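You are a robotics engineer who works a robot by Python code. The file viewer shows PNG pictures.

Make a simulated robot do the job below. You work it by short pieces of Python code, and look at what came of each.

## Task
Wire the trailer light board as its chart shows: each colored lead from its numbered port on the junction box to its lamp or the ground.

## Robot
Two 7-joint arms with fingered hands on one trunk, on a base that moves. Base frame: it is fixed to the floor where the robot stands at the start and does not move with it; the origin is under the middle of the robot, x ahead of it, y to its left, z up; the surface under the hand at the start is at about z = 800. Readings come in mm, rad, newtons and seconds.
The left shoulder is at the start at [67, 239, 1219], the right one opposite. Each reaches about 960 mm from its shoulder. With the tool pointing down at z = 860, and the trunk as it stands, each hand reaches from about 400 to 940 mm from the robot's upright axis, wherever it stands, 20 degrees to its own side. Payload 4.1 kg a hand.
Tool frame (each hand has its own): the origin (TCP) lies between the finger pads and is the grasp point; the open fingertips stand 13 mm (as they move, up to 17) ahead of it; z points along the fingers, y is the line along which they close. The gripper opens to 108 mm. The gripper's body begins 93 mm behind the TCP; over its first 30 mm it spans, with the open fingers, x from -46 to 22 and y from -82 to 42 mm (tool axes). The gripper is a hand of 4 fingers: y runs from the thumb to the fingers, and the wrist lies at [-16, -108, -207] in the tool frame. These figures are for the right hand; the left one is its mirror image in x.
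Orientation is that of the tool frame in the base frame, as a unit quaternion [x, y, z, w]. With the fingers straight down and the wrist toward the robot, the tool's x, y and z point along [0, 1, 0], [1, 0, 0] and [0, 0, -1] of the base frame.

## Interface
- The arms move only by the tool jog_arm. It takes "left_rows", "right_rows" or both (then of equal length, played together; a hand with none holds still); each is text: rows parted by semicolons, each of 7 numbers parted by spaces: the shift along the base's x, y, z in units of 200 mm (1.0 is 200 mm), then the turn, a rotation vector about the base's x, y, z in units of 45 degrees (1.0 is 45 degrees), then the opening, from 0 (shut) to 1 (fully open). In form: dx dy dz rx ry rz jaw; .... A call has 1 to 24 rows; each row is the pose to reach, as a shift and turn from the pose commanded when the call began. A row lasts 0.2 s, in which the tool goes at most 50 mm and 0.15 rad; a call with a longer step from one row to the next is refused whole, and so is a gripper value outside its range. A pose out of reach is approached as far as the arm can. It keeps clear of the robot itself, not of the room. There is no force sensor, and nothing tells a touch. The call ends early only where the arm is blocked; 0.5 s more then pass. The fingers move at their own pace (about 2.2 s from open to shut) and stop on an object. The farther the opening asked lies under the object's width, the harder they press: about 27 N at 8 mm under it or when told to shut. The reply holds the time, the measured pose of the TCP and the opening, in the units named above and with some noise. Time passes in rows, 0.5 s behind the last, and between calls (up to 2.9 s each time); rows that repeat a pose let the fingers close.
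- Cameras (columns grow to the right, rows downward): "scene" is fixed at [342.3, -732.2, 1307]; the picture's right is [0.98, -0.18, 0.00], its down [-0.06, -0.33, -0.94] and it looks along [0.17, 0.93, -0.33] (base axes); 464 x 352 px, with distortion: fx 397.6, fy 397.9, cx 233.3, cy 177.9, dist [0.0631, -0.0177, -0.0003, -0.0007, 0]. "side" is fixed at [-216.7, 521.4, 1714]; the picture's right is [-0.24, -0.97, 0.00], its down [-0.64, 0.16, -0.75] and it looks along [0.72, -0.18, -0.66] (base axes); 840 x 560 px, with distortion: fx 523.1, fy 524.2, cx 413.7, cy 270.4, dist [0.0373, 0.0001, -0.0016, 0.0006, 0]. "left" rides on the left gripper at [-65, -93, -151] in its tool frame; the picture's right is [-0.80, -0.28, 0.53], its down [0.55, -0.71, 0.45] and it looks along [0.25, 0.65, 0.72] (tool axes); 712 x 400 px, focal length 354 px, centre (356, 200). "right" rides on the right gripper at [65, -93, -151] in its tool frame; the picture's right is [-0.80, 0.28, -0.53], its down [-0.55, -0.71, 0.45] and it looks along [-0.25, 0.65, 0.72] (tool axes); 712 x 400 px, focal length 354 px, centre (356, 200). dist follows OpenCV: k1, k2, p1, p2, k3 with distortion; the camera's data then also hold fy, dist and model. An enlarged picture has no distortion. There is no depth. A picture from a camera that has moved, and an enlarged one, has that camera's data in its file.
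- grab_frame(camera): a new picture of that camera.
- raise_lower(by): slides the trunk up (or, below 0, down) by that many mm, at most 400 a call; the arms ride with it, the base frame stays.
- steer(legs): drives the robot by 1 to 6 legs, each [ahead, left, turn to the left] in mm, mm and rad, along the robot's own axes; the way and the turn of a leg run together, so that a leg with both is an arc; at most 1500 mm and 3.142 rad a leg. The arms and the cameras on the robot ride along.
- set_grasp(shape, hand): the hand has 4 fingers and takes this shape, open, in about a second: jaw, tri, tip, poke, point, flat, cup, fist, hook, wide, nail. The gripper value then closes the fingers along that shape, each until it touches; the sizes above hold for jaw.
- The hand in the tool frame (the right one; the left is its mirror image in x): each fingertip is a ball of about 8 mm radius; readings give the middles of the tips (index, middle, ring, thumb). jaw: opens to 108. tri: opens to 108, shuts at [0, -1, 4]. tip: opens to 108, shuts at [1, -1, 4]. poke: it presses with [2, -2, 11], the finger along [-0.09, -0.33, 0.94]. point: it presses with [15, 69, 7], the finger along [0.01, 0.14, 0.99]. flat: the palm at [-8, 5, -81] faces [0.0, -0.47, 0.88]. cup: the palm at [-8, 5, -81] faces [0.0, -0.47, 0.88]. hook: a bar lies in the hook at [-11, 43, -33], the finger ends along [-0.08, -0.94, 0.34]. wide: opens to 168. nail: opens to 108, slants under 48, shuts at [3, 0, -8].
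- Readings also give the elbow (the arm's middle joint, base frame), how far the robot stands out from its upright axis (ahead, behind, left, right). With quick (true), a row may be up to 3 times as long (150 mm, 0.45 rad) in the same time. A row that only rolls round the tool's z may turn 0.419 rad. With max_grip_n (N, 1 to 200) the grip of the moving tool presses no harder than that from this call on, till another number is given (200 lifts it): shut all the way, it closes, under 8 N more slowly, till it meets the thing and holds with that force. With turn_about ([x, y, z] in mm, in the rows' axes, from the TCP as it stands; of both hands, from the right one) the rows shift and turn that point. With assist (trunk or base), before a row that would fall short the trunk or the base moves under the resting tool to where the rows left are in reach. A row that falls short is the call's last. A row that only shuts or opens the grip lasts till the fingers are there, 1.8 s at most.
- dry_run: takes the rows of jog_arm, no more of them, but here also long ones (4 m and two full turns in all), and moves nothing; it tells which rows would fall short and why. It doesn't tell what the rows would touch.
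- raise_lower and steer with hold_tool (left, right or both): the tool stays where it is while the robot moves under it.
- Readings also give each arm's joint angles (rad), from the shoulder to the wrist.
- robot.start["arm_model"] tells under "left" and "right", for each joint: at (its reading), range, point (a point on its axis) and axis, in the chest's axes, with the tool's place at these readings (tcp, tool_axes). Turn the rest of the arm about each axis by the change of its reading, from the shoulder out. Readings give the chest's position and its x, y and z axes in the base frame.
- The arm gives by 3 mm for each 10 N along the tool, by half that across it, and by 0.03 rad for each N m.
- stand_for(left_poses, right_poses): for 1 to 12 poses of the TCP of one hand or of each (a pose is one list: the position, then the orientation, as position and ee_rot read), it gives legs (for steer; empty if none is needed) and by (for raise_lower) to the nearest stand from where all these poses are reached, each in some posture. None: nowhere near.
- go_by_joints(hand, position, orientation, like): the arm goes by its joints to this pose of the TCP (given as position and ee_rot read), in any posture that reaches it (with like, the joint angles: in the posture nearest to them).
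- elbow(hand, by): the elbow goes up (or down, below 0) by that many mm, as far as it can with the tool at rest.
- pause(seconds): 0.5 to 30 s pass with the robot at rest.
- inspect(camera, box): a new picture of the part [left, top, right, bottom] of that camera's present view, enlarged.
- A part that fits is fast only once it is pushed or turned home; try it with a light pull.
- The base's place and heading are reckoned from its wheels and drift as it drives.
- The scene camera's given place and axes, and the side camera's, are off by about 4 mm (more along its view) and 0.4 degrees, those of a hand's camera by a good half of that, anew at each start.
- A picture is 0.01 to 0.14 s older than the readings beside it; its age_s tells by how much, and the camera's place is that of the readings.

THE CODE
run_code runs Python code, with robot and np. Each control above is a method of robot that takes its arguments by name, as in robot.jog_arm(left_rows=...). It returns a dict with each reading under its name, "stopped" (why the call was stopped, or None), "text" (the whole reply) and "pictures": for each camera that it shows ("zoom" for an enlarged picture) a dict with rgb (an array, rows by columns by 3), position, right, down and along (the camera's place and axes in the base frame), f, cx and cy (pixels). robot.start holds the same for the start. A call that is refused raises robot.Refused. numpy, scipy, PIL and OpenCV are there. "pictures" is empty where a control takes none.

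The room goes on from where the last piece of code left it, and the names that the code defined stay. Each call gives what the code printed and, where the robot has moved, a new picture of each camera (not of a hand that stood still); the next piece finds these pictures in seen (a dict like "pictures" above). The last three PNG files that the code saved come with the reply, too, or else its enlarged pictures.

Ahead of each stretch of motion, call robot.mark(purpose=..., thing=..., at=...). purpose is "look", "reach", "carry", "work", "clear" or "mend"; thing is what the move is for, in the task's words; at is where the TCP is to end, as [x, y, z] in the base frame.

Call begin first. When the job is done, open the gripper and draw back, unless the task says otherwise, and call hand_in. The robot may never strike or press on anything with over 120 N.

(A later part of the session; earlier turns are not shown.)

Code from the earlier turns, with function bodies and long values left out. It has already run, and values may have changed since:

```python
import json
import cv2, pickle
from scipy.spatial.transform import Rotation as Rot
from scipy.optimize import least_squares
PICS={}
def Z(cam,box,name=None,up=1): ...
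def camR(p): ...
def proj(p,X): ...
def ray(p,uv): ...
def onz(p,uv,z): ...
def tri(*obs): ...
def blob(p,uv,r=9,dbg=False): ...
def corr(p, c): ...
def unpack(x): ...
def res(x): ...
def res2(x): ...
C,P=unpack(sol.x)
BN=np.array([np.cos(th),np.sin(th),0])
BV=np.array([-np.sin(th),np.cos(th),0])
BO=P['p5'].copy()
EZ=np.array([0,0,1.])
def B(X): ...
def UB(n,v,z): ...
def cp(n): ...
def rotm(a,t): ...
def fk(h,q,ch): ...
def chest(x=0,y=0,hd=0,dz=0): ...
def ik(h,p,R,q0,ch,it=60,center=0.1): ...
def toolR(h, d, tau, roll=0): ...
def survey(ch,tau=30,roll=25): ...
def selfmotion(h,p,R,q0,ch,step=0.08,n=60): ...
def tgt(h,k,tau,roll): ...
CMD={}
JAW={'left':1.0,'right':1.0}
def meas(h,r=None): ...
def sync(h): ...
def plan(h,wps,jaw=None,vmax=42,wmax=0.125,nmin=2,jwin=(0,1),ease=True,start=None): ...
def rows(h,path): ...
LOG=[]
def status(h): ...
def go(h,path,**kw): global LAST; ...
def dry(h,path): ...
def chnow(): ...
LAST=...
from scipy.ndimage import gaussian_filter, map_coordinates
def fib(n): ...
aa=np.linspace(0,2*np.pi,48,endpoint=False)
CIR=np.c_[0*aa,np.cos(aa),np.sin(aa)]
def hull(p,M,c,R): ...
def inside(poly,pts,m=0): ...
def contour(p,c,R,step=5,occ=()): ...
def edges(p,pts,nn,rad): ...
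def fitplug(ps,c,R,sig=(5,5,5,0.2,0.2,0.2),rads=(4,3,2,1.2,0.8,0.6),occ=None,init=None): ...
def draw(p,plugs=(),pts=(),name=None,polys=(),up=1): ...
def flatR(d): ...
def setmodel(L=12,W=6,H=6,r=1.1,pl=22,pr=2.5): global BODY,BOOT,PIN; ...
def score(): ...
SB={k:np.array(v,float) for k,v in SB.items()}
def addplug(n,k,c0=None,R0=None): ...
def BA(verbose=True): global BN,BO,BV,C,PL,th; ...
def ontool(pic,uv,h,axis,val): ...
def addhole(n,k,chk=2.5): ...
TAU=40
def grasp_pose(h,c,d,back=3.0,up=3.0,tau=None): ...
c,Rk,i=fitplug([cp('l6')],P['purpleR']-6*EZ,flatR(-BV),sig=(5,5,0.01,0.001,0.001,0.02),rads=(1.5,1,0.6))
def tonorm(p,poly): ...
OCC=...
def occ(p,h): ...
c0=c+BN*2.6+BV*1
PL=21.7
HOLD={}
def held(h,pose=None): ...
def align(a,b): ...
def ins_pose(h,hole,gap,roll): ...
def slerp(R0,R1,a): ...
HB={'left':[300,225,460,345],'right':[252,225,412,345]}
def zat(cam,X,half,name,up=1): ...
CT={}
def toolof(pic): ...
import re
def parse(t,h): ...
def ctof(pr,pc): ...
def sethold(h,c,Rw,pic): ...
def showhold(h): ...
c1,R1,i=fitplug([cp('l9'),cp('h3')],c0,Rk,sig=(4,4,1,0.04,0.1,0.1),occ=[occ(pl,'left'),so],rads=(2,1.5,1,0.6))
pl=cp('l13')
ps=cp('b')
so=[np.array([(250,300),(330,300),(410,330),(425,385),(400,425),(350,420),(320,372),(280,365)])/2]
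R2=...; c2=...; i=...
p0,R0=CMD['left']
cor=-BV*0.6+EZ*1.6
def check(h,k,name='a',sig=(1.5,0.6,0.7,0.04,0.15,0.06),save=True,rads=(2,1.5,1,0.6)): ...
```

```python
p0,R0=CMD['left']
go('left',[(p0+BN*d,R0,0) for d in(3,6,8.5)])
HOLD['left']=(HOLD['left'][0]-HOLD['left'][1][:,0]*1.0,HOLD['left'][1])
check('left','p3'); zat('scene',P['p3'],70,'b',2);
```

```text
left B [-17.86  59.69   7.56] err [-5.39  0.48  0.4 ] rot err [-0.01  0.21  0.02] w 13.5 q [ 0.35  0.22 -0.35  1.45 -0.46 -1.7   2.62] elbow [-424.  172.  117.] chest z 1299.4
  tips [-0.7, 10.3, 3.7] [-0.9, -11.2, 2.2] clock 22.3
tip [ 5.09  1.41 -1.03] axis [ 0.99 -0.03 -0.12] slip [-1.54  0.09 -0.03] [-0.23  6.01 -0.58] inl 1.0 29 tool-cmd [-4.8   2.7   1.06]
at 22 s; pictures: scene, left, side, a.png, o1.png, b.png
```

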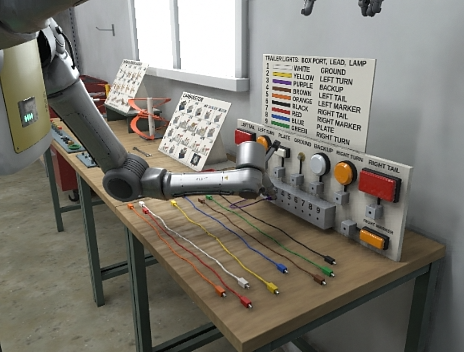

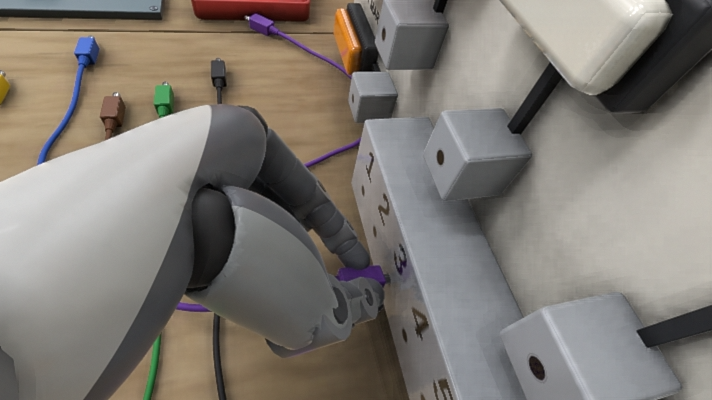

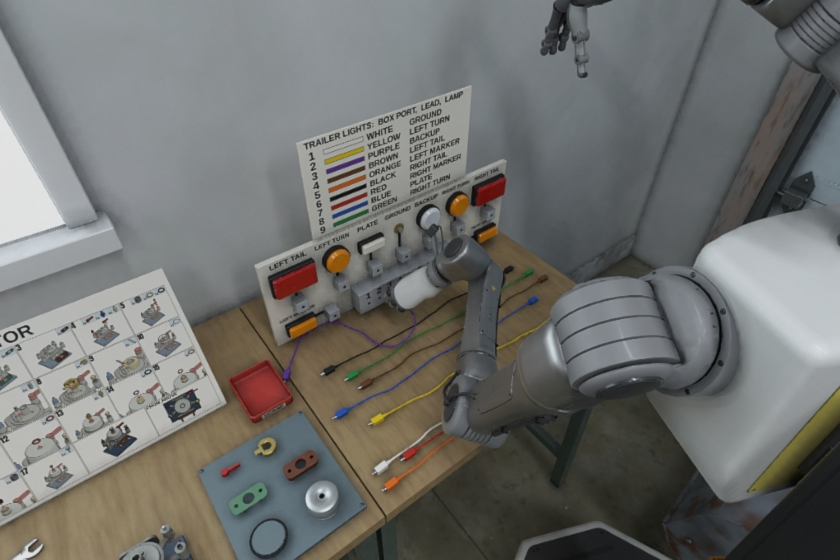

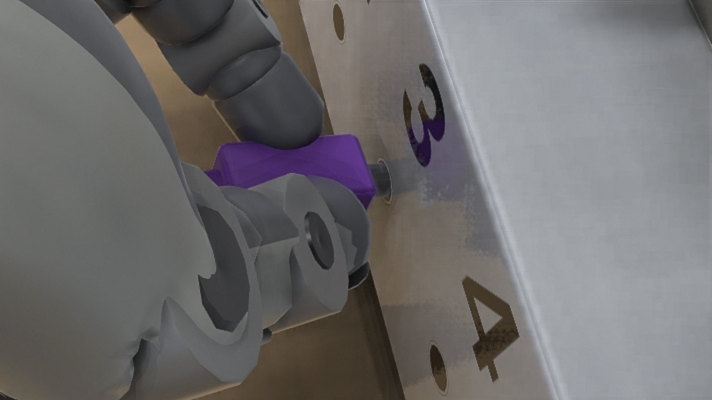

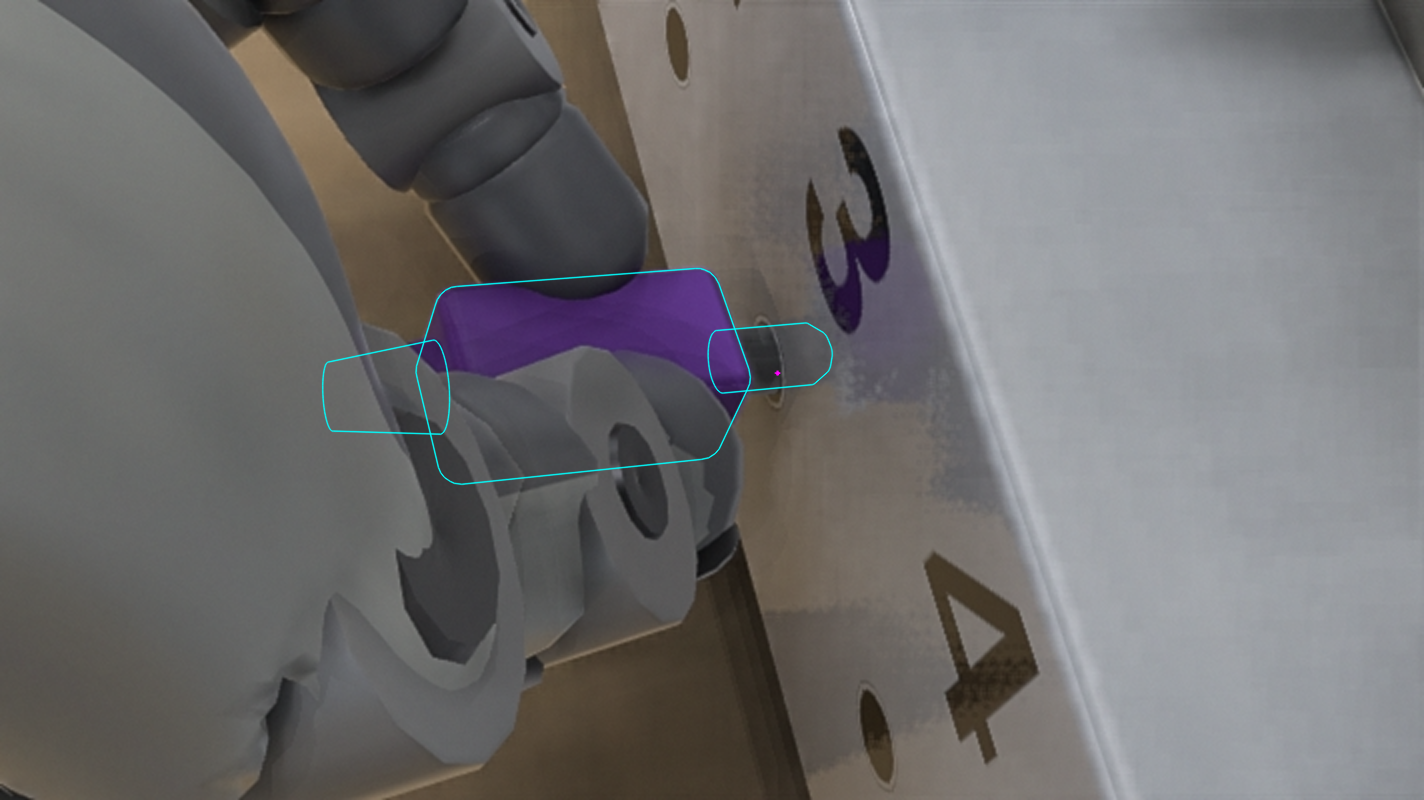

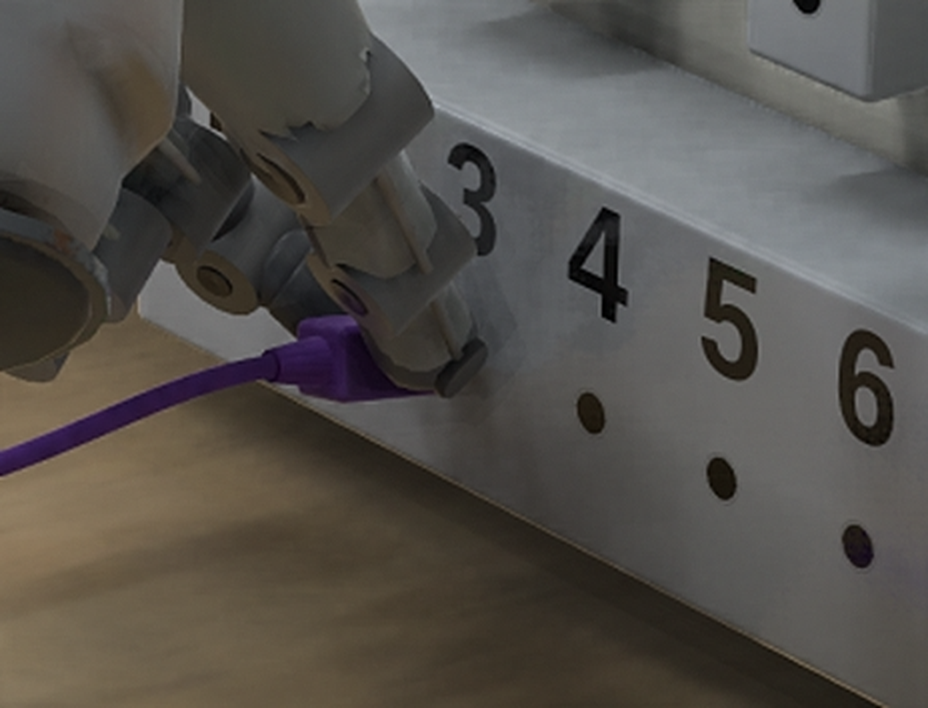

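```python
c2,R2,tip=check('left','p3',save=False); sethold('left',c2,R2,PICS['a'])
p0,R0=CMD['left']
go('left',[(p0-EZ*1.5,R0,0),(p0-EZ*3+BN*0.5,R0,0)],max_grip_n=200)
check('left','p3'); zat('scene',P['p3'],70,'b',2);
```

```text
tip [ 5.09  1.41 -1.04] axis [ 0.99 -0.03 -0.12] slip [-1.54  0.09 -0.03] [-0.22  6.02 -0.56] inl 1.0 29 tool-cmd [-4.8   2.7   1.06]
left B [-15.55  60.02   3.86] err [-3.58  0.82 -0.3 ] rot err [-0.16 -0.09 -0.03] w 12.2 q [ 0.35  0.22 -0.35  1.44 -0.46 -1.68  2.62] elbow [-423.  173.  118.] chest z 1297.8
  tips [-2.5, 9.9, 3.5] [-0.9, -11.2, 2.2] clock 23.2
tip [ 9.17  1.   -0.63] axis [ 1.   -0.01 -0.01] slip [1.01 0.14 0.33] [-0.03 -6.37 -0.08] inl 1.0 30 tool-cmd [-2.46  1.69  1.83]
at 23 s; pictures: scene, left, side, a.png, o1.png, b.png
```

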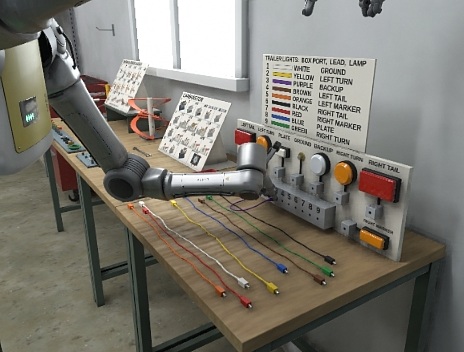

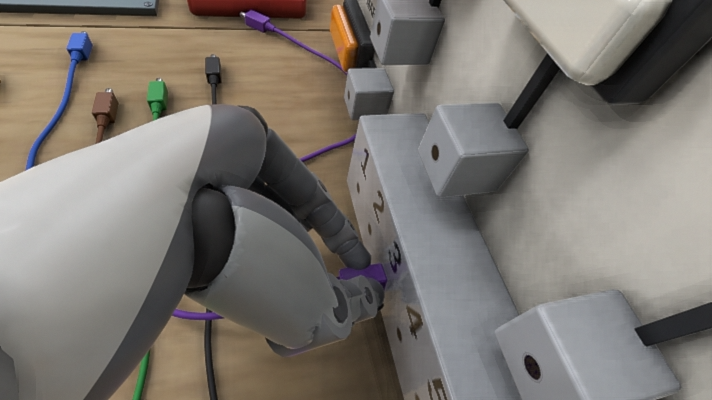

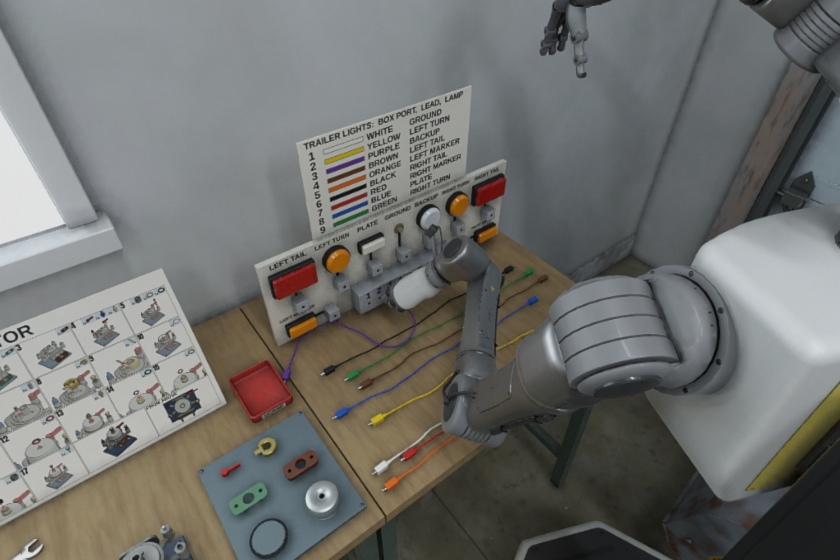

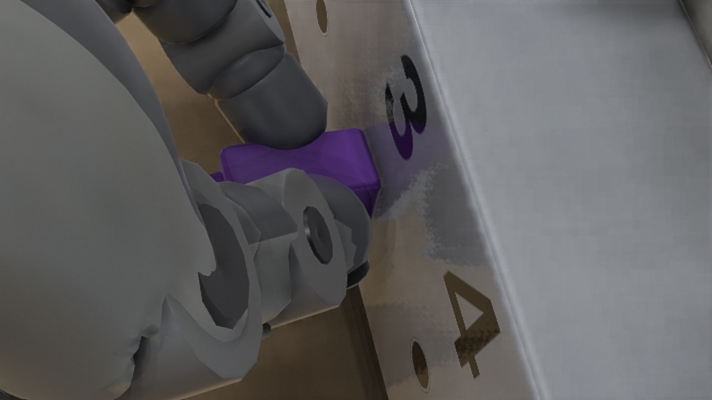

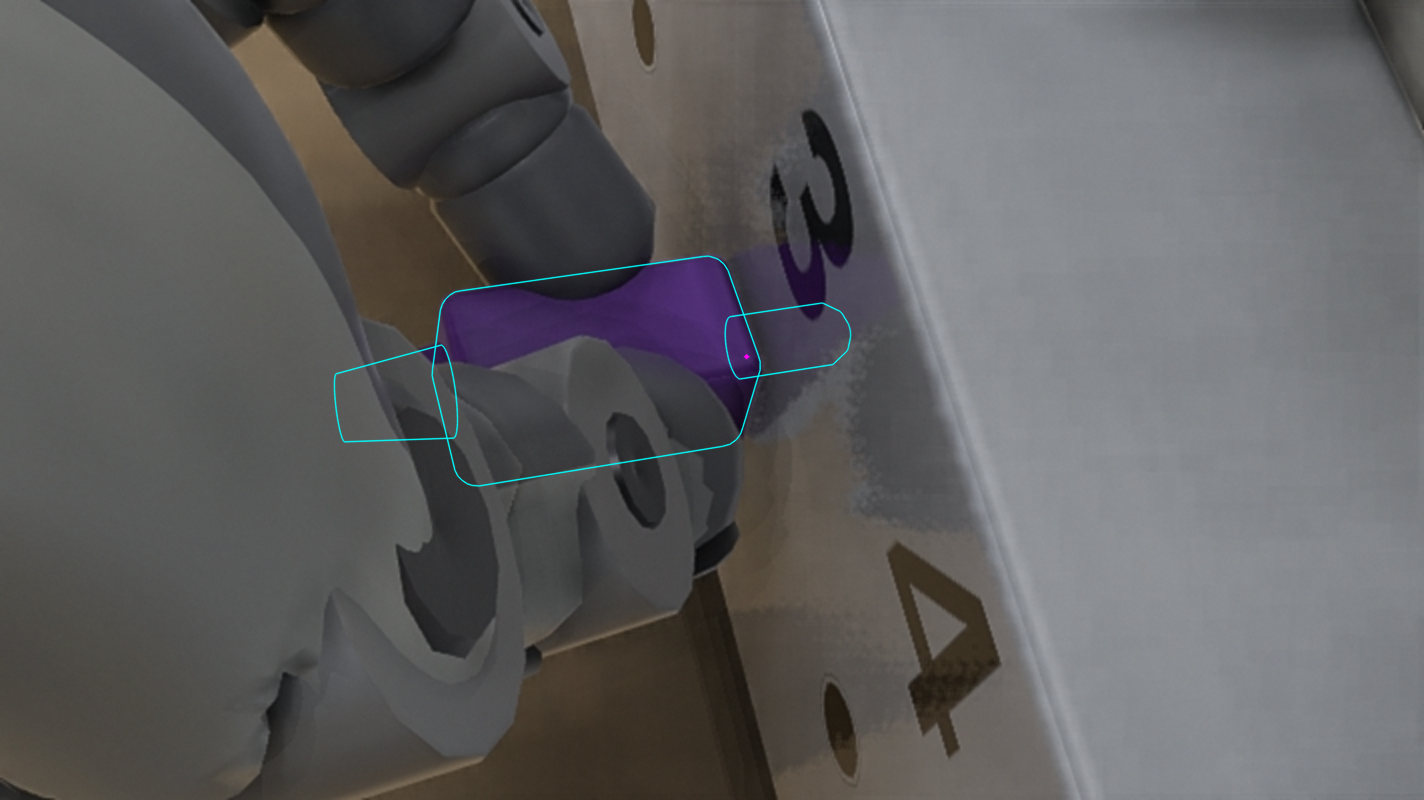

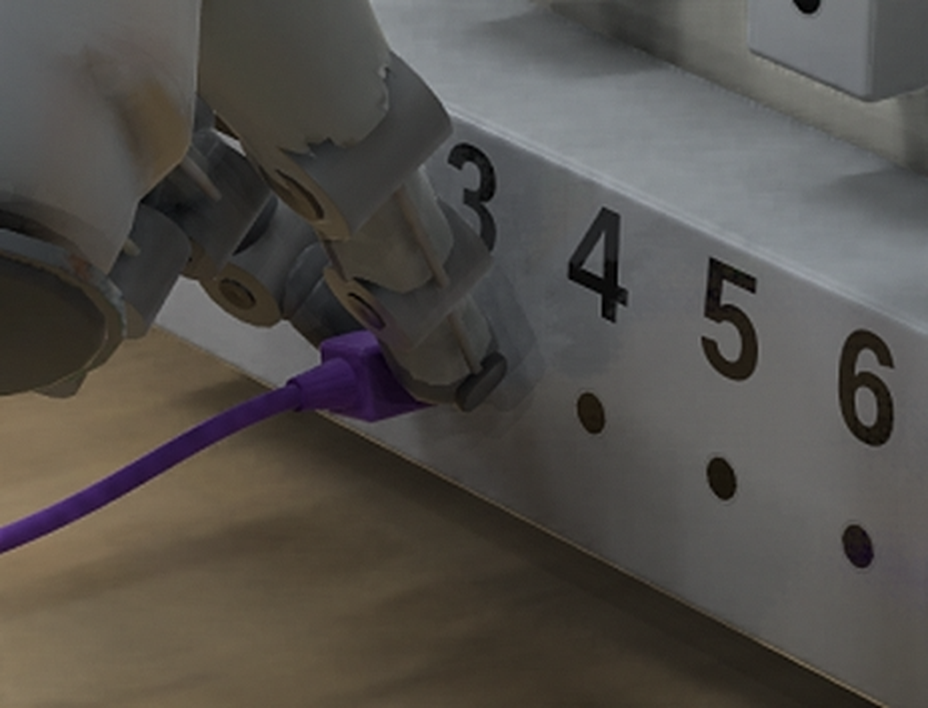

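```python
def holeblob(p,k,X=None):
    X=P[k] if X is None else X; uv=proj(p,X)[0]; sc_=p['f']/((X-p['position'])@p['along']); H,W=p['rgb'].shape[:2]
    if not(0<uv[0]<W and 0<uv[1]<H): return None
    ring=lambda r:proj(p,X+r*(np.outer(np.cos(aa),BV)+np.outer(np.sin(aa),EZ)))
    r0,r1,r2=ring(1.4),ring(2.4),ring(4.4); g=gaussian_filter(p['rgb'].astype(float).mean(2),0.7)
    if min(r1[:,0].min(),r1[:,1].min(),W-r1[:,0].max(),H-r1[:,1].max())<-1: return None
    m=int(3*sc_); dx,dy=np.meshgrid(np.arange(-m,m+1),np.arange(-m,m+1))
    smp=lambda r:map_coordinates(g,[r[:,1][:,None,None]+dy-0.5,r[:,0][:,None,None]+dx-0.5],order=1,mode='nearest')
    ins=np.maximum(smp(r0).mean(0),np.percentile(smp(r1),85,axis=0)); out=np.percentile(smp(r2),15,axis=0); S=(out-ins)/(out+ins)
    j=np.unravel_index(S.argmax(),S.shape)
    if S[j]<0.17: return None
    d=np.array([dx[j],dy[j]],float); lo,hi=ins[j],out[j]
    for _ in range(3):
        mk=np.zeros((H,W),np.uint8); cv2.fillConvexPoly(mk,np.round(ring(3.7)+d-0.5).astype(np.int32),1)
        w=np.clip((lo+(hi-lo)*0.6-g)/((hi-lo)*0.3),0,1)*mk; ys,xs=np.nonzero(w); ww=w[ys,xs]
        d=np.array([(xs*ww).sum(),(ys*ww).sum()])/ww.sum()+0.5-uv
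    return uv+d
def localize(pics,ks=None,sig=(0.9,0.0015),verbose=True):
    ob=[]
    for p in pics:
        for k in ks or SB:
            if (P[k]-p['position'])@p['along']<40: continue
            uv=proj(p,P[k])
            if p['cam'] in OCC and any(inside(o,uv,6)[0] for o in occ(p,p['cam'])): continue
            b=holeblob(p,k)
            if b is not None: ob.append((p,k,b,p['f']/((P[k]-p['position'])@p['along'])))
    if not ob: print(' no holes'); return pics
    def f(x): return np.r_[np.concatenate([(proj(corr(p,x),P[k])[0]-b)/s/0.12 for p,k,b,s in ob]),x[:3]/sig[0],x[3:]/sig[1]]
    s=least_squares(f,np.zeros(6),x_scale=[1,1,1,.003,.003,.003],loss='soft_l1')
    if verbose: print(' loc',[o[1] for o in ob],s.x[:3],np.degrees(s.x[3:]),'res',np.abs(s.fun[:-6]).max().round(1)*0.12)
    return [corr(p,s.x) for p in pics]
FREE=set(SB)
def check(h,k,name='a',sig=(1.5,0.6,0.7,0.04,0.15,0.06),save=True,rads=(2,1.5,1,0.6),lsig=(0.9,0.0015)):
    Z(h,HB[h],name); Z(h,[330,0,712,400] if h=='left' else [0,0,382,400],'w')
    pl,pw=localize([cp(name),cp('w')],[x for x in FREE if x!=k or GAP[0]>3],sig=lsig)
    # the same shift applies to the tool
    Rc=camR(pl).T@camR(cp(name)); p,R=toolof(PICS[name]); pose=(pl['position']+Rc@(p-cp(name)['position']),Rc@R)
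    c,R=held(h,pose); oc=occ(pl,h)
    tipn=B(c+R[:,0]*PL)[0]-SB[k][0]
    if tipn>-1.5: oc=oc+[hull(pl,np.concatenate([[PL-tipn-2.5,0,0]+4*CIR,[PL+2,0,0]+4*CIR]),c,R)[0]] if tipn<7 else oc+[hull(pl,np.concatenate([[13.5,0,0]+4*CIR,[PL+2,0,0]+4*CIR]),c,R)[0]]
    c2,R2,i=fitplug([pl],c,R,sig=sig,occ=[oc],rads=rads)
    tip=B(c2+R2[:,0]*PL)-SB[k]
    print('tip',tip,'axis',R2[:,0]@np.c_[BN,BV,EZ],'slip',i['x'][:3],np.degrees(i['x'][3:]),'inl',round(i['inl'],2),i['n'],'tool-cmd',B(pose[0])-B(CMD[h][0]))
    if save: draw(pl,[(c2,R2)],pts=[P[x] for x in SB if (P[x]-pl['position'])@pl['along']>40],name='o1',up=2)
    global NEWHOLD; NEWHOLD=(pose[1].T@(c2-pose[0]),pose[1].T@R2)
    return c2,R2,tip
GAP=[0]
check('left','p3'); HOLD['left']=NEWHOLD
p0,R0=CMD['left']
robot.mark(purpose="work",thing="light test pull on the purple plug",at=[float(x) for x in p0-BN*5])
go('left',[(p0-BN*3,R0,0),(p0-BN*5,R0,0)])
check('left','p3'); zat('scene',P['p3'],70,'b',2);
```

```text
loc ['p2', 'p4', 'PLATE', 'GND', 'p4'] [0.97 0.58 0.38] [-0.    0.02 -0.03] res 0.156
tip [10.21  0.44 -1.  ] axis [ 1.   -0.01 -0.  ] slip [1.   0.14 0.32] [-0.07 -6.62 -0.29] inl 1.0 31 tool-cmd [-1.42  1.18  1.34]
left B [-15.96  58.78   4.46] err [ 1.01 -0.42  0.3 ] rot err [ 0.14 -0.25 -0.05] w 11.6 q [ 0.35  0.22 -0.35  1.45 -0.47 -1.68  2.62] elbow [-428.  170.  115.] chest z 1299.2
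  tips [-2.5, 9.9, 3.5] [-0.9, -11.2, 2.2] clock 24.1
 loc ['p4', 'PLATE', 'LTURN', 'GND'] [ 0.47  1.93 -0.37] [-0.06  0.03 -0.01] res 0.096
tip [10.17  0.24 -0.7 ] axis [ 1.   -0.02  0.01] slip [ 0.97 -0.1   0.03] [-0.01 -0.63 -0.48] inl 1.0 34 tool-cmd [2.56 1.21 1.26]
at 24 s; pictures: scene, side, w.png, o1.png, b.png
```

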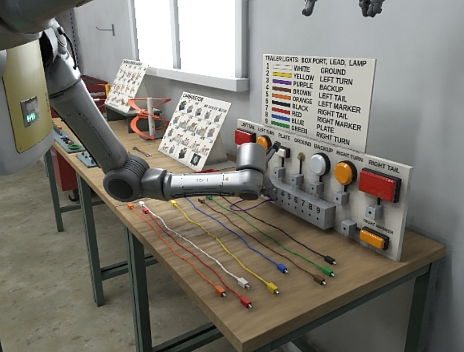

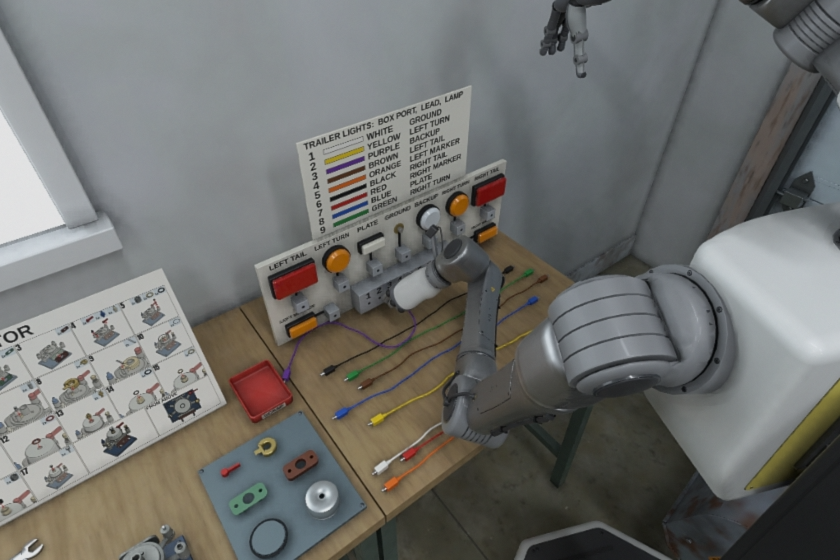

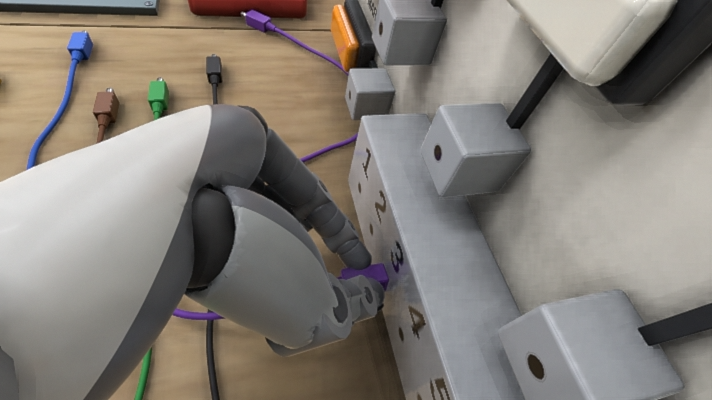

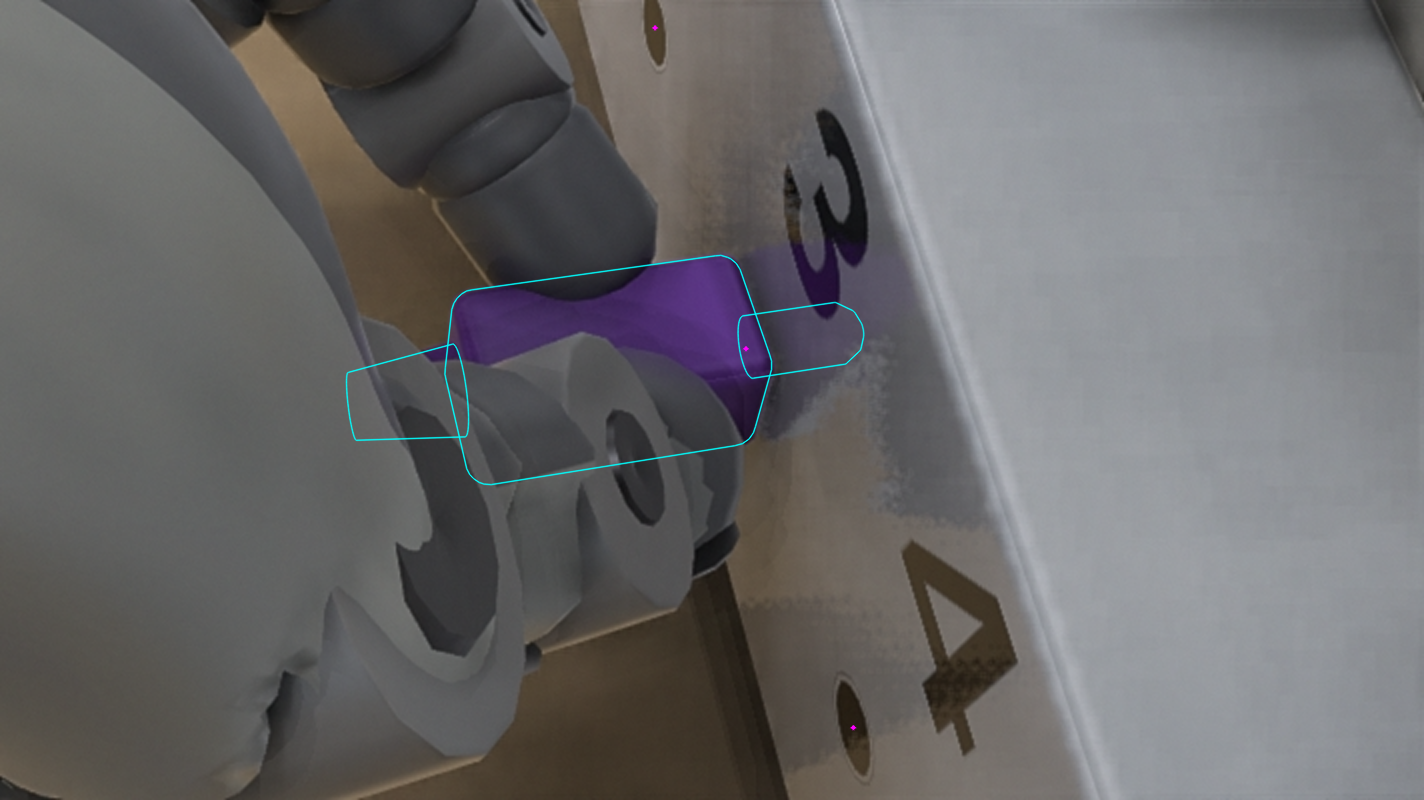

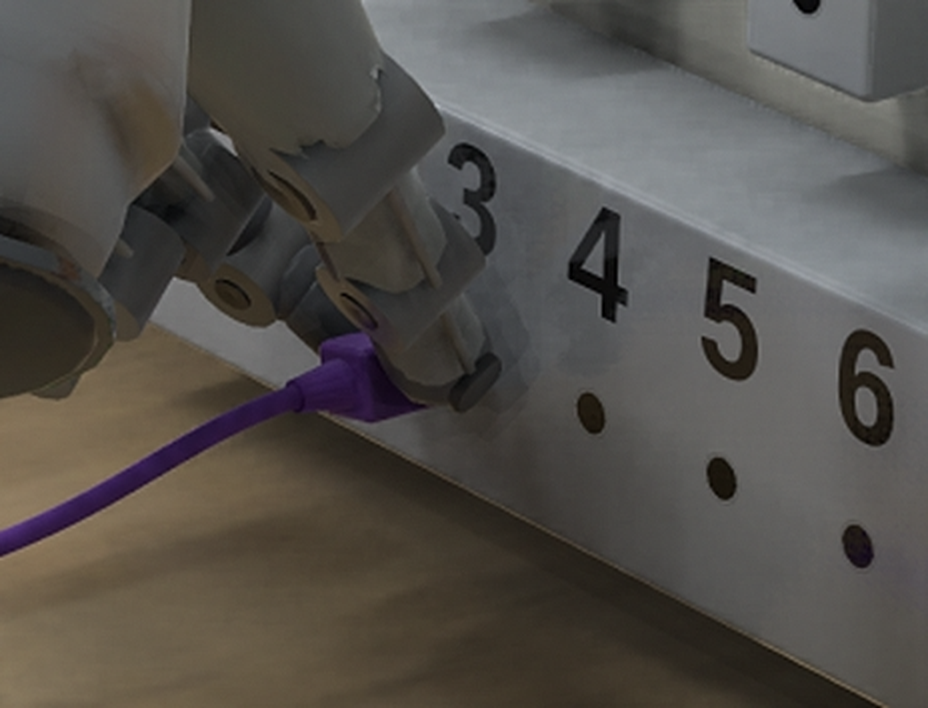

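```python
def toolRB(h,d,tau,roll=0):
    # ring side toward the pin
    s=-1 if h=='right' else 1; t=np.radians(tau); d=np.array(d,float)/np.linalg.norm(d)
    up=EZ-d*(EZ@d); up/=np.linalg.norm(up)
    z=d*np.sin(t)-up*np.cos(t); x=s*(d*np.cos(t)+up*np.sin(t)); y=np.cross(z,x)
    return Rot.from_rotvec(d*s*np.radians(roll)).as_matrix()@np.c_[x,y,z]
def follow(h,q,ch,targets,verbose=True,center=0.05):
    p,R,_,_=fk(h,q,ch); worst=9
    for nm,pt,Rt in targets:
        mgs=[];es=[]
        for a in np.linspace(0.125,1,8):
            q,err,mg,pts=ik(h,p+(pt-p)*a,slerp(R,Rt,a),q,ch,it=12,center=center); mgs.append(mg); es.append(err)
        p,R=pt,Rt; worst=min(worst,min(mgs) if max(es)<2 else -max(es)/100)
        if verbose: print(nm,'err',round(max(es)),'mg',round(min(mgs),2),q,'elbow',B(pts[3]).round(0))
    return worst
qn=np.array(LAST['left_joint angles']); ch=chnow()
T=[('hover',UB(-150,100,80),toolR('left',-BV,10))]
for a,b in[('blackL','RTAIL'),('greenL','RTURN'),('brownL','LTAIL'),('blueL','PLATE'),('yellowL','LTURN'),('whiteL','GND'),('redL','RMARK'),('orangeL','LMARK')]:
    T+=[(a,P[a],toolRB('left',BV,48)),(b,P[b]-BN*15,toolRB('left',BN,48,10))]
follow('left',qn,ch,T)
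Z('side',[225,290,435,430],'b')
```

```text
hover err 0 mg 0.26 [ 0.04  0.84 -0.41  2.25  0.26 -1.39  1.22] elbow [-454.  416.  197.]
blackL err 0 mg 0.3 [ 0.25  0.9  -0.87  1.67 -0.12 -1.61  0.99] elbow [-395.  396.  220.]
RTAIL err 0 mg 0.42 [ 1.    0.46 -1.3   1.33  0.28 -0.8  -0.01] elbow [-250.  125.  290.]
greenL err 0 mg 0.3 [ 0.16  0.79 -0.79  1.75 -0.26 -1.71  0.91] elbow [-429.  380.  183.]
RTURN err 0 mg 0.35 [ 0.84  0.68 -1.19  1.59  0.24 -0.81 -0.08] elbow [-259.  226.  277.]
brownL err 0 mg 0.27 [ 0.05  0.67 -0.68  1.8  -0.41 -1.73  0.8 ] elbow [-475.  365.  150.]
LTAIL err 0 mg 0.42 [ 0.21  1.47 -0.9   1.64 -0.08  0.04  0.21] elbow [-402.  502.  405.]
blueL err 0 mg 0.44 [-0.18  0.66 -0.45  1.87 -0.49 -1.56  0.69] elbow [-551.  401.  152.]
PLATE err 0 mg 0.54 [ 0.45  1.16 -0.94  1.86  0.32 -0.53 -0.25] elbow [-342.  428.  321.]
yellowL err 0 mg 0.39 [-0.25  0.47 -0.45  1.95 -0.69 -1.62  0.6 ] elbow [-604.  355.  119.]
LTURN err 0 mg 0.48 [ 0.31  1.31 -0.86  1.85  0.39 -0.34 -0.3 ] elbow [-377.  474.  357.]
whiteL err 0 mg 0.39 [-0.54  0.37 -0.33  2.07 -0.84 -1.43  0.56] elbow [-725.  359.  142.]
GND err 0 mg 0.41 [ 0.43  0.87 -0.74  1.84  0.38 -0.79 -0.5 ] elbow [-343.  358.  238.]
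redL err 0 mg 0.42 [-0.5   0.24 -0.4   2.06 -0.96 -1.47  0.51] elbow [-732.  309.  121.]
RMARK err 0 mg 0.49 [ 0.62  0.34 -0.83  1.32  0.13 -0.77 -0.48] elbow [-336.  156.  178.]
orangeL err 0 mg 0.41 [-0.65  0.31 -0.32  2.11 -0.92 -1.36  0.56] elbow [-770.  346.  154.]
LMARK err 0 mg 0.41 [ 0.25  1.23 -0.91  1.63  0.19 -0.16 -0.19] elbow [-388.  467.  322.]
at 24 s; pictures: b.png
```

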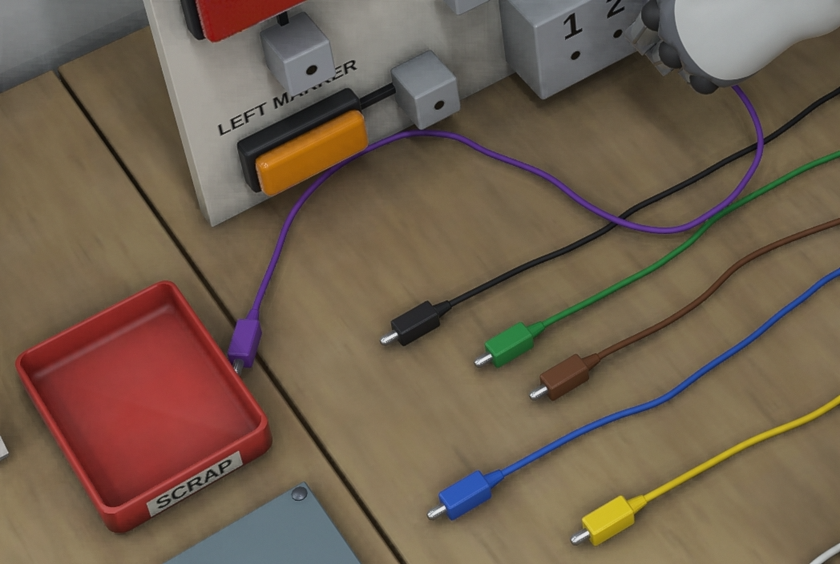

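```python
ch=chnow()
for roll in(20,30,40):
    print('roll',roll)
    T=[('greenR',P['greenR']+EZ*2,toolR('left',-BV,40)),('RTURN',P['RTURN']-BN*14+EZ*5,toolR('left',BN,40,roll)),('blackR',P['blackR'],toolR('left',-BV,40)),('RTAIL',P['RTAIL']-BN*12+EZ*5,toolR('left',BN,40,roll))]
    follow('left',qn,ch,T)
    d=robot.dry_run(left_rows=rows('left',[(UB(-120,0,70),CMD['left'][1],0.2)]+[(t[1],t[2],0.2) for t in T])); print(d['text'][:300])
```

```text
roll 20
greenR err 0 mg 0.43 [ 0.46  0.25 -0.85  1.4  -0.14 -0.79  1.8 ] elbow [-399.  154.  132.]
RTURN err 0 mg 0.26 [ 0.72 -0.14 -0.23  1.08 -0.56 -1.66  2.71] elbow [-395.   -8.  188.]
blackR err 0 mg 0.29 [ 0.46  0.29 -0.78  1.37 -0.04 -0.73  1.7 ] elbow [-389.  168.  138.]
RTAIL err 0 mg 0.05 [ 1.01 -0.23 -0.28  0.57 -0.45 -1.53  2.95] elbow [-375.  -82.  271.]
every row is in reach
left fingertips at the last pose, as now bent (base frame): [[802.0, 63.0, 914.0], [754.0, 46.0, 959.0], [738.0, 35.0, 954.0], [808.0, 44.0, 921.0]]
roll 30
greenR err 0 mg 0.43 [ 0.46  0.25 -0.85  1.4  -0.14 -0.79  1.8 ] elbow [-399.  154.  132.]
RTURN err 0 mg 0.27 [ 0.66 -0.13 -0.19  1.21 -0.48 -1.6   2.71] elbow [-405.    4.  174.]
blackR err 0 mg 0.3 [ 0.46  0.29 -0.78  1.37 -0.04 -0.72  1.71] elbow [-388.  169.  138.]
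RTAIL err 0 mg 0.07 [ 0.9  -0.21 -0.23  0.79 -0.44 -1.5   2.93] elbow [-383.  -59.  238.]
every row is in reach
left fingertips at the last pose, as now bent (base frame): [[802.0, 62.0, 912.0], [751.0, 52.0, 956.0], [735.0, 40.0, 952.0], [808.0, 45.0, 923.0]]
roll 40
greenR err 0 mg 0.43 [ 0.46  0.25 -0.85  1.4  -0.14 -0.79  1.8 ] elbow [-399.  154.  132.]
RTURN err 0 mg 0.27 [ 0.61 -0.13 -0.15  1.32 -0.39 -1.54  2.72] elbow [-415.   16.  161.]
blackR err 0 mg 0.31 [ 0.47  0.29 -0.79  1.37 -0.04 -0.72  1.71] elbow [-388.  170.  139.]
RTAIL err 0 mg 0.08 [ 0.81 -0.21 -0.19  0.96 -0.39 -1.44  2.92] elbow [-394.  -43.  214.]
every row is in reach
left fingertips at the last pose, as now bent (base frame): [[803.0, 61.0, 911.0], [749.0, 58.0, 952.0], [733.0, 46.0, 950.0], [807.0, 46.0, 924.0]]
at 24 s; pictures: scene, side
```

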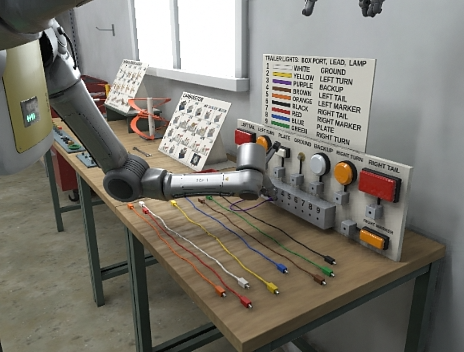

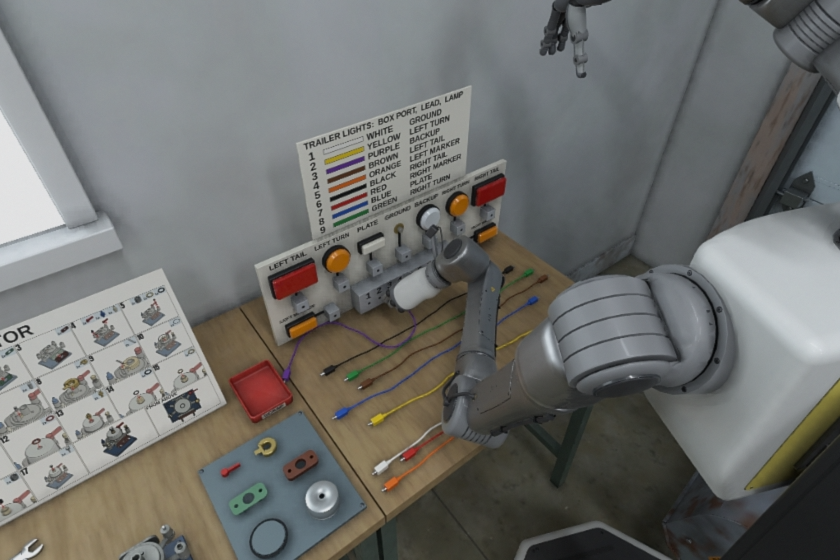

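```python
G={'left':np.array([-1.0,1.0,2.4]),'right':np.array([1.0,1.0,2.4])}
MODE={'left':('A',40)}
def TR(h,d,roll=0,mode=None):
    m,t=mode or MODE[h]; return (toolR if m=='A' else toolRB)(h,d,t,roll)
def grasp_pose(h,c,d,back=2.5,up=3.6,mode=None):
    R=TR(h,d,0,mode); g=np.array([c[0],c[1],BO[2]-33])-np.array(d)*back+EZ*up
    return g-R@G[h],R
def ins_pose(h,hole,gap,roll):
    R=TR(h,BN,roll); R=align(R@HOLD[h][1][:,0],BN)@R
    return hole-BN*(gap+PL)-R@HOLD[h][0],R
def showhold(h):
    c,R=HOLD[h]; R0=TR(h,[1,0,0])
    print(' hold: centre',R0@c,'tip',R0@(c+R[:,0]*PL),'rpy',np.degrees(Rot.from_matrix(R0@R).as_rotvec()))
def fused(name,w=0.5):
    p=dict(PICS[name]); h=p['cam']; p.pop('_g',None)
    p['position']=(1-w)*p['position']+w*(CMD[h][0]+CMD[h][1]@CT[h][0]); PICS[name]=p; return cp(name)
JO=0.21
def release(h,k,relax=0.0,thing=''):
    p0,R0=CMD[h]; p1=p0+BN*relax
    robot.mark(purpose="clear",thing=thing,at=[float(x) for x in p1-R0[:,2]*30])
    FREE.discard(k)
    return [(p1,R0,0.15),(p1,R0,JO)]
def fl(v): return [float(x) for x in v]
h='left'
rel=release(h,'p3',2.5,"purple plug in port 3"); p1,R1_,_=rel[-1]
JAW[h]=JO
out=plan(h,[(p1-R1_[:,2]*14-BN*10,R1_)],start=(p1,R1_),vmax=14,ease=False)
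go(h,rel+out)
pg,Rg=grasp_pose(h,P['greenR'],-BV)
robot.mark(purpose="reach",thing="green lead's plug",at=fl(pg))
p0,R0=CMD[h]
go(h,plan(h,[(UB(-75,30,50),slerp(R0,Rg,0.1)),(UB(-125,-200,45),slerp(R0,Rg,0.85)),(pg+EZ*24+BV*4,Rg)]))
zat('scene',P['p3'],70,'b',2); Z(h,[300,200,500,400],'a');
```

```text
left B [-34.53  61.82  13.86] err [-1.06  1.11 -0.91] rot err [ 0.01 -0.17 -0.09] w 23.7 q [ 0.32  0.22 -0.36  1.53 -0.47 -1.73  2.61] elbow [-436.  182.  110.] chest z 1299.3
  tips [-0.4, 18.8, 4.2] [0.7, -19.6, 2.9] clock 25.8
left B [-129.67 -277.11   -5.14] err [ 0.49  1.02 -0.93] rot err [ 0.14  0.16 -0.02] w 24.6 q [ 0.5   0.34 -0.93  1.51 -0.1  -0.86  1.89] elbow [-375.  178.  145.] chest z 1298.7
  tips [-0.6, 18.7, 4.5] [0.7, -19.6, 2.9] clock 29.5
at 29 s; pictures: scene, left, side, b.png, a.png
```

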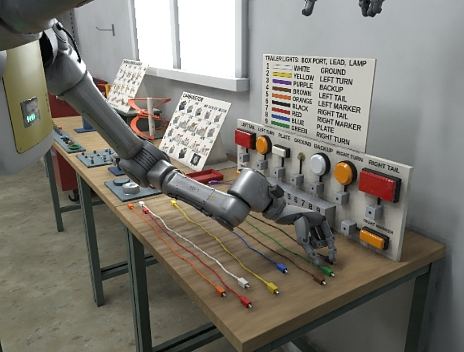

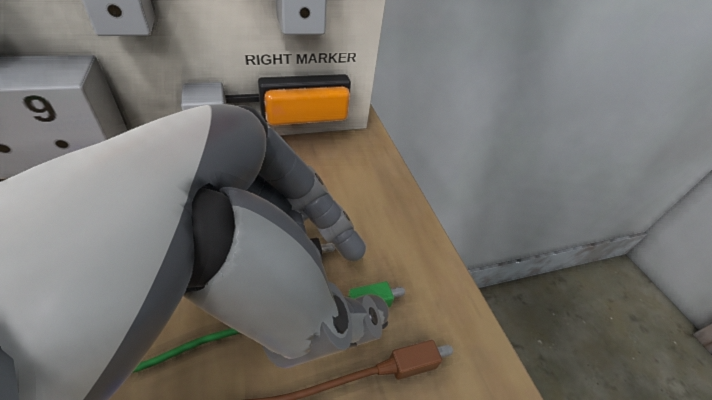

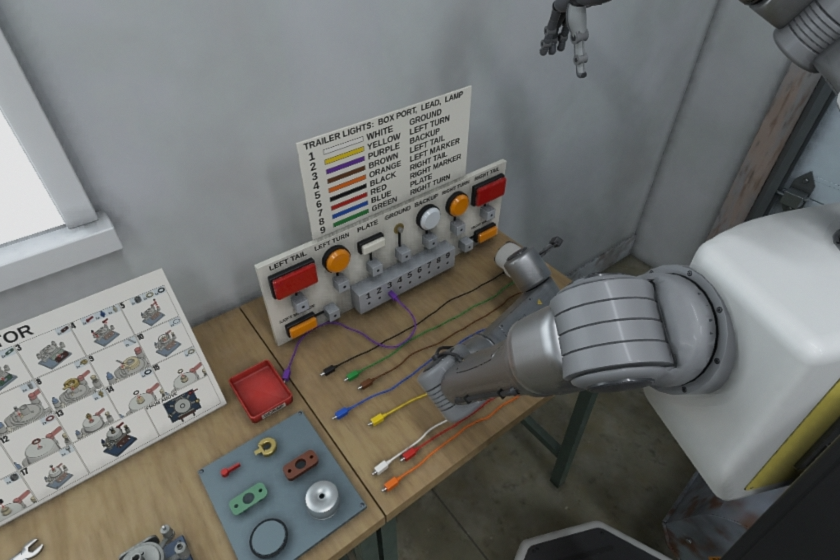

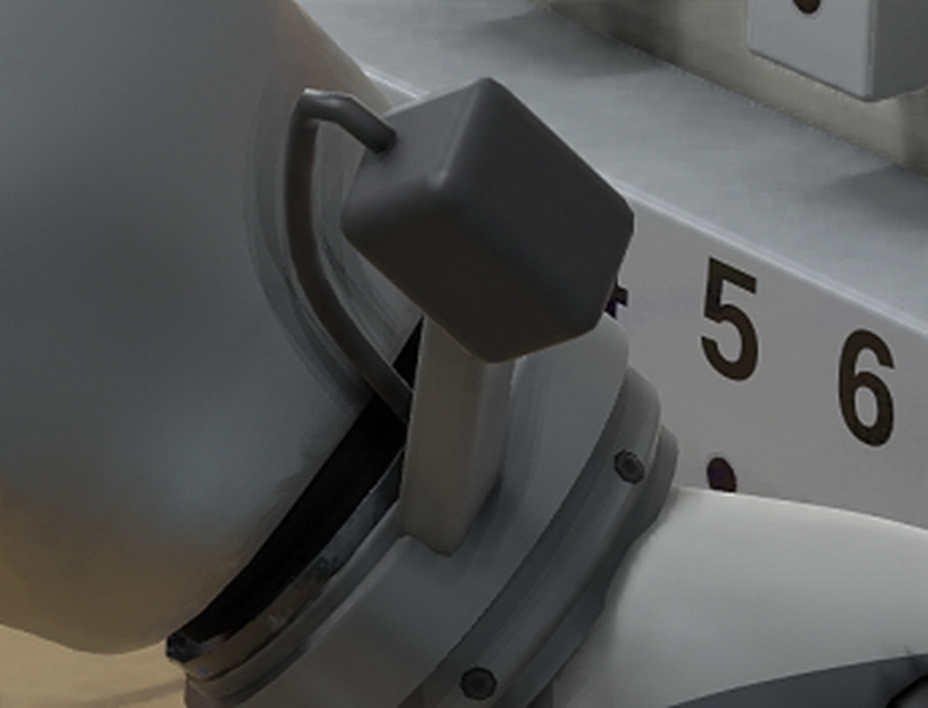

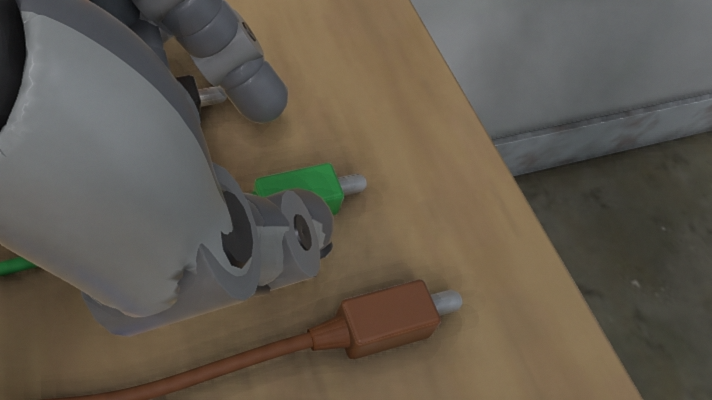

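```python
OCCOPEN={'left':[tonorm(PICS['a'],[(-300,0),(110,0),(165,60),(200,110),(215,162),(250,195),(290,187),(322,198),(336,225),(334,255),(315,280),(120,337),(-300,400)]),
   tonorm(PICS['a'],[(110,0),(240,0),(262,55),(289,95),(285,118),(262,126),(225,95),(180,70)])]}
def occo(p,h): return [o*p['f']+[p['cx'],p['cy']] for o in OCCOPEN[h]]
def locate(h,c0,d,sig=(5,5,0.01,0.001,0.001,0.15),rads=(3,2,1.2,0.7)):
    zat(h,np.array(c0),45,'a'); p=fused('a'); c0=np.array([c0[0],c0[1],BO[2]-33])
    c,R,i=fitplug([p],c0,flatR(d),sig=sig,occ=[occo(p,h)],rads=rads)
    pt,Rt=toolof(PICS['a']); off=CMD[h][0]-pt
    print('plug',B(c),'yaw',round(np.degrees(np.arctan2(R[:,0]@BV,R[:,0]@BN)),1),'moved',i['x'][:2],'inl',round(i['inl'],2),i['n'],'cmd-tool',off@np.c_[BN,BV,EZ])
    draw(p,[(c,R)],name='o1',polys=occo(p,h))
    return c+off*[1,1,0],R[:,0]
def pick(h,c,d,thing,pre=2.2,back=2.5,up=3.6,jo=None):
    pg,Rg=grasp_pose(h,c,d,back,up); jo=jo or JAW[h]
    robot.mark(purpose="reach",thing=thing,at=fl(pg))
    path=plan(h,[(pg+EZ*(pre+9),Rg),(pg+EZ*pre,Rg)],vmax=9,ease=False,jaw=jo)
    path+=[(pg+EZ*pre*0.6,Rg,0.15),(pg,Rg,0.0)]
    go(h,path); return pg,Rg
def inhand(h,c,d,rads=(2.5,1.5,1,0.6)):
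    Z(h,HB[h],'a'); p=fused('a'); pt,Rt=toolof(PICS['a'])
    g=pt+Rt@G[h]; y=Rt[:,1]; c0=c+y*((g-c)@y); c0[2]=BO[2]-32.7
    c2,R2,i=fitplug([p],c0,flatR(d),sig=(2,0.6,0.8,0.03,0.05,0.08),occ=[occ(p,h)],rads=rads)
    sethold(h,c2,R2,PICS['a']); showhold(h); print(' fit',i['x'][:3],'inl',round(i['inl'],2),i['n']); draw(p,[(c2,R2)],name='o2',up=2)
c,d=locate(h,P['greenR'],-BV)
pick(h,c,d,"green lead's plug"); inhand(h,c,d); zat('scene',c,50,'b',2);
```

```text
plug [-128.83 -286.92  -33.  ] yaw -89.7 moved [-0.01  0.33] inl 0.89 93 cmd-tool [-0.05 -1.02  0.23]
left B [-130.41 -282.22  -27.74] err [-0.51  0.92  0.47] rot err [ 0.13  0.22 -0.16] w 14.7 q [ 0.48  0.3  -0.93  1.43 -0.14 -0.8   1.9 ] elbow [-384.  171.  139.] chest z 1298.7
  tips [-1.1, 10.1, 2.2] [-0.6, -12.3, 1.7] clock 31.6
 hold: centre [ 4.09  0.71 -5.46] tip [25.79  0.41 -5.68] rpy [-0.28  0.58 -0.79]
 fit [-0.85 -0.29 -0.24] inl 0.93 74
at 32 s; pictures: scene, left, side, a.png, o2.png, b.png
```

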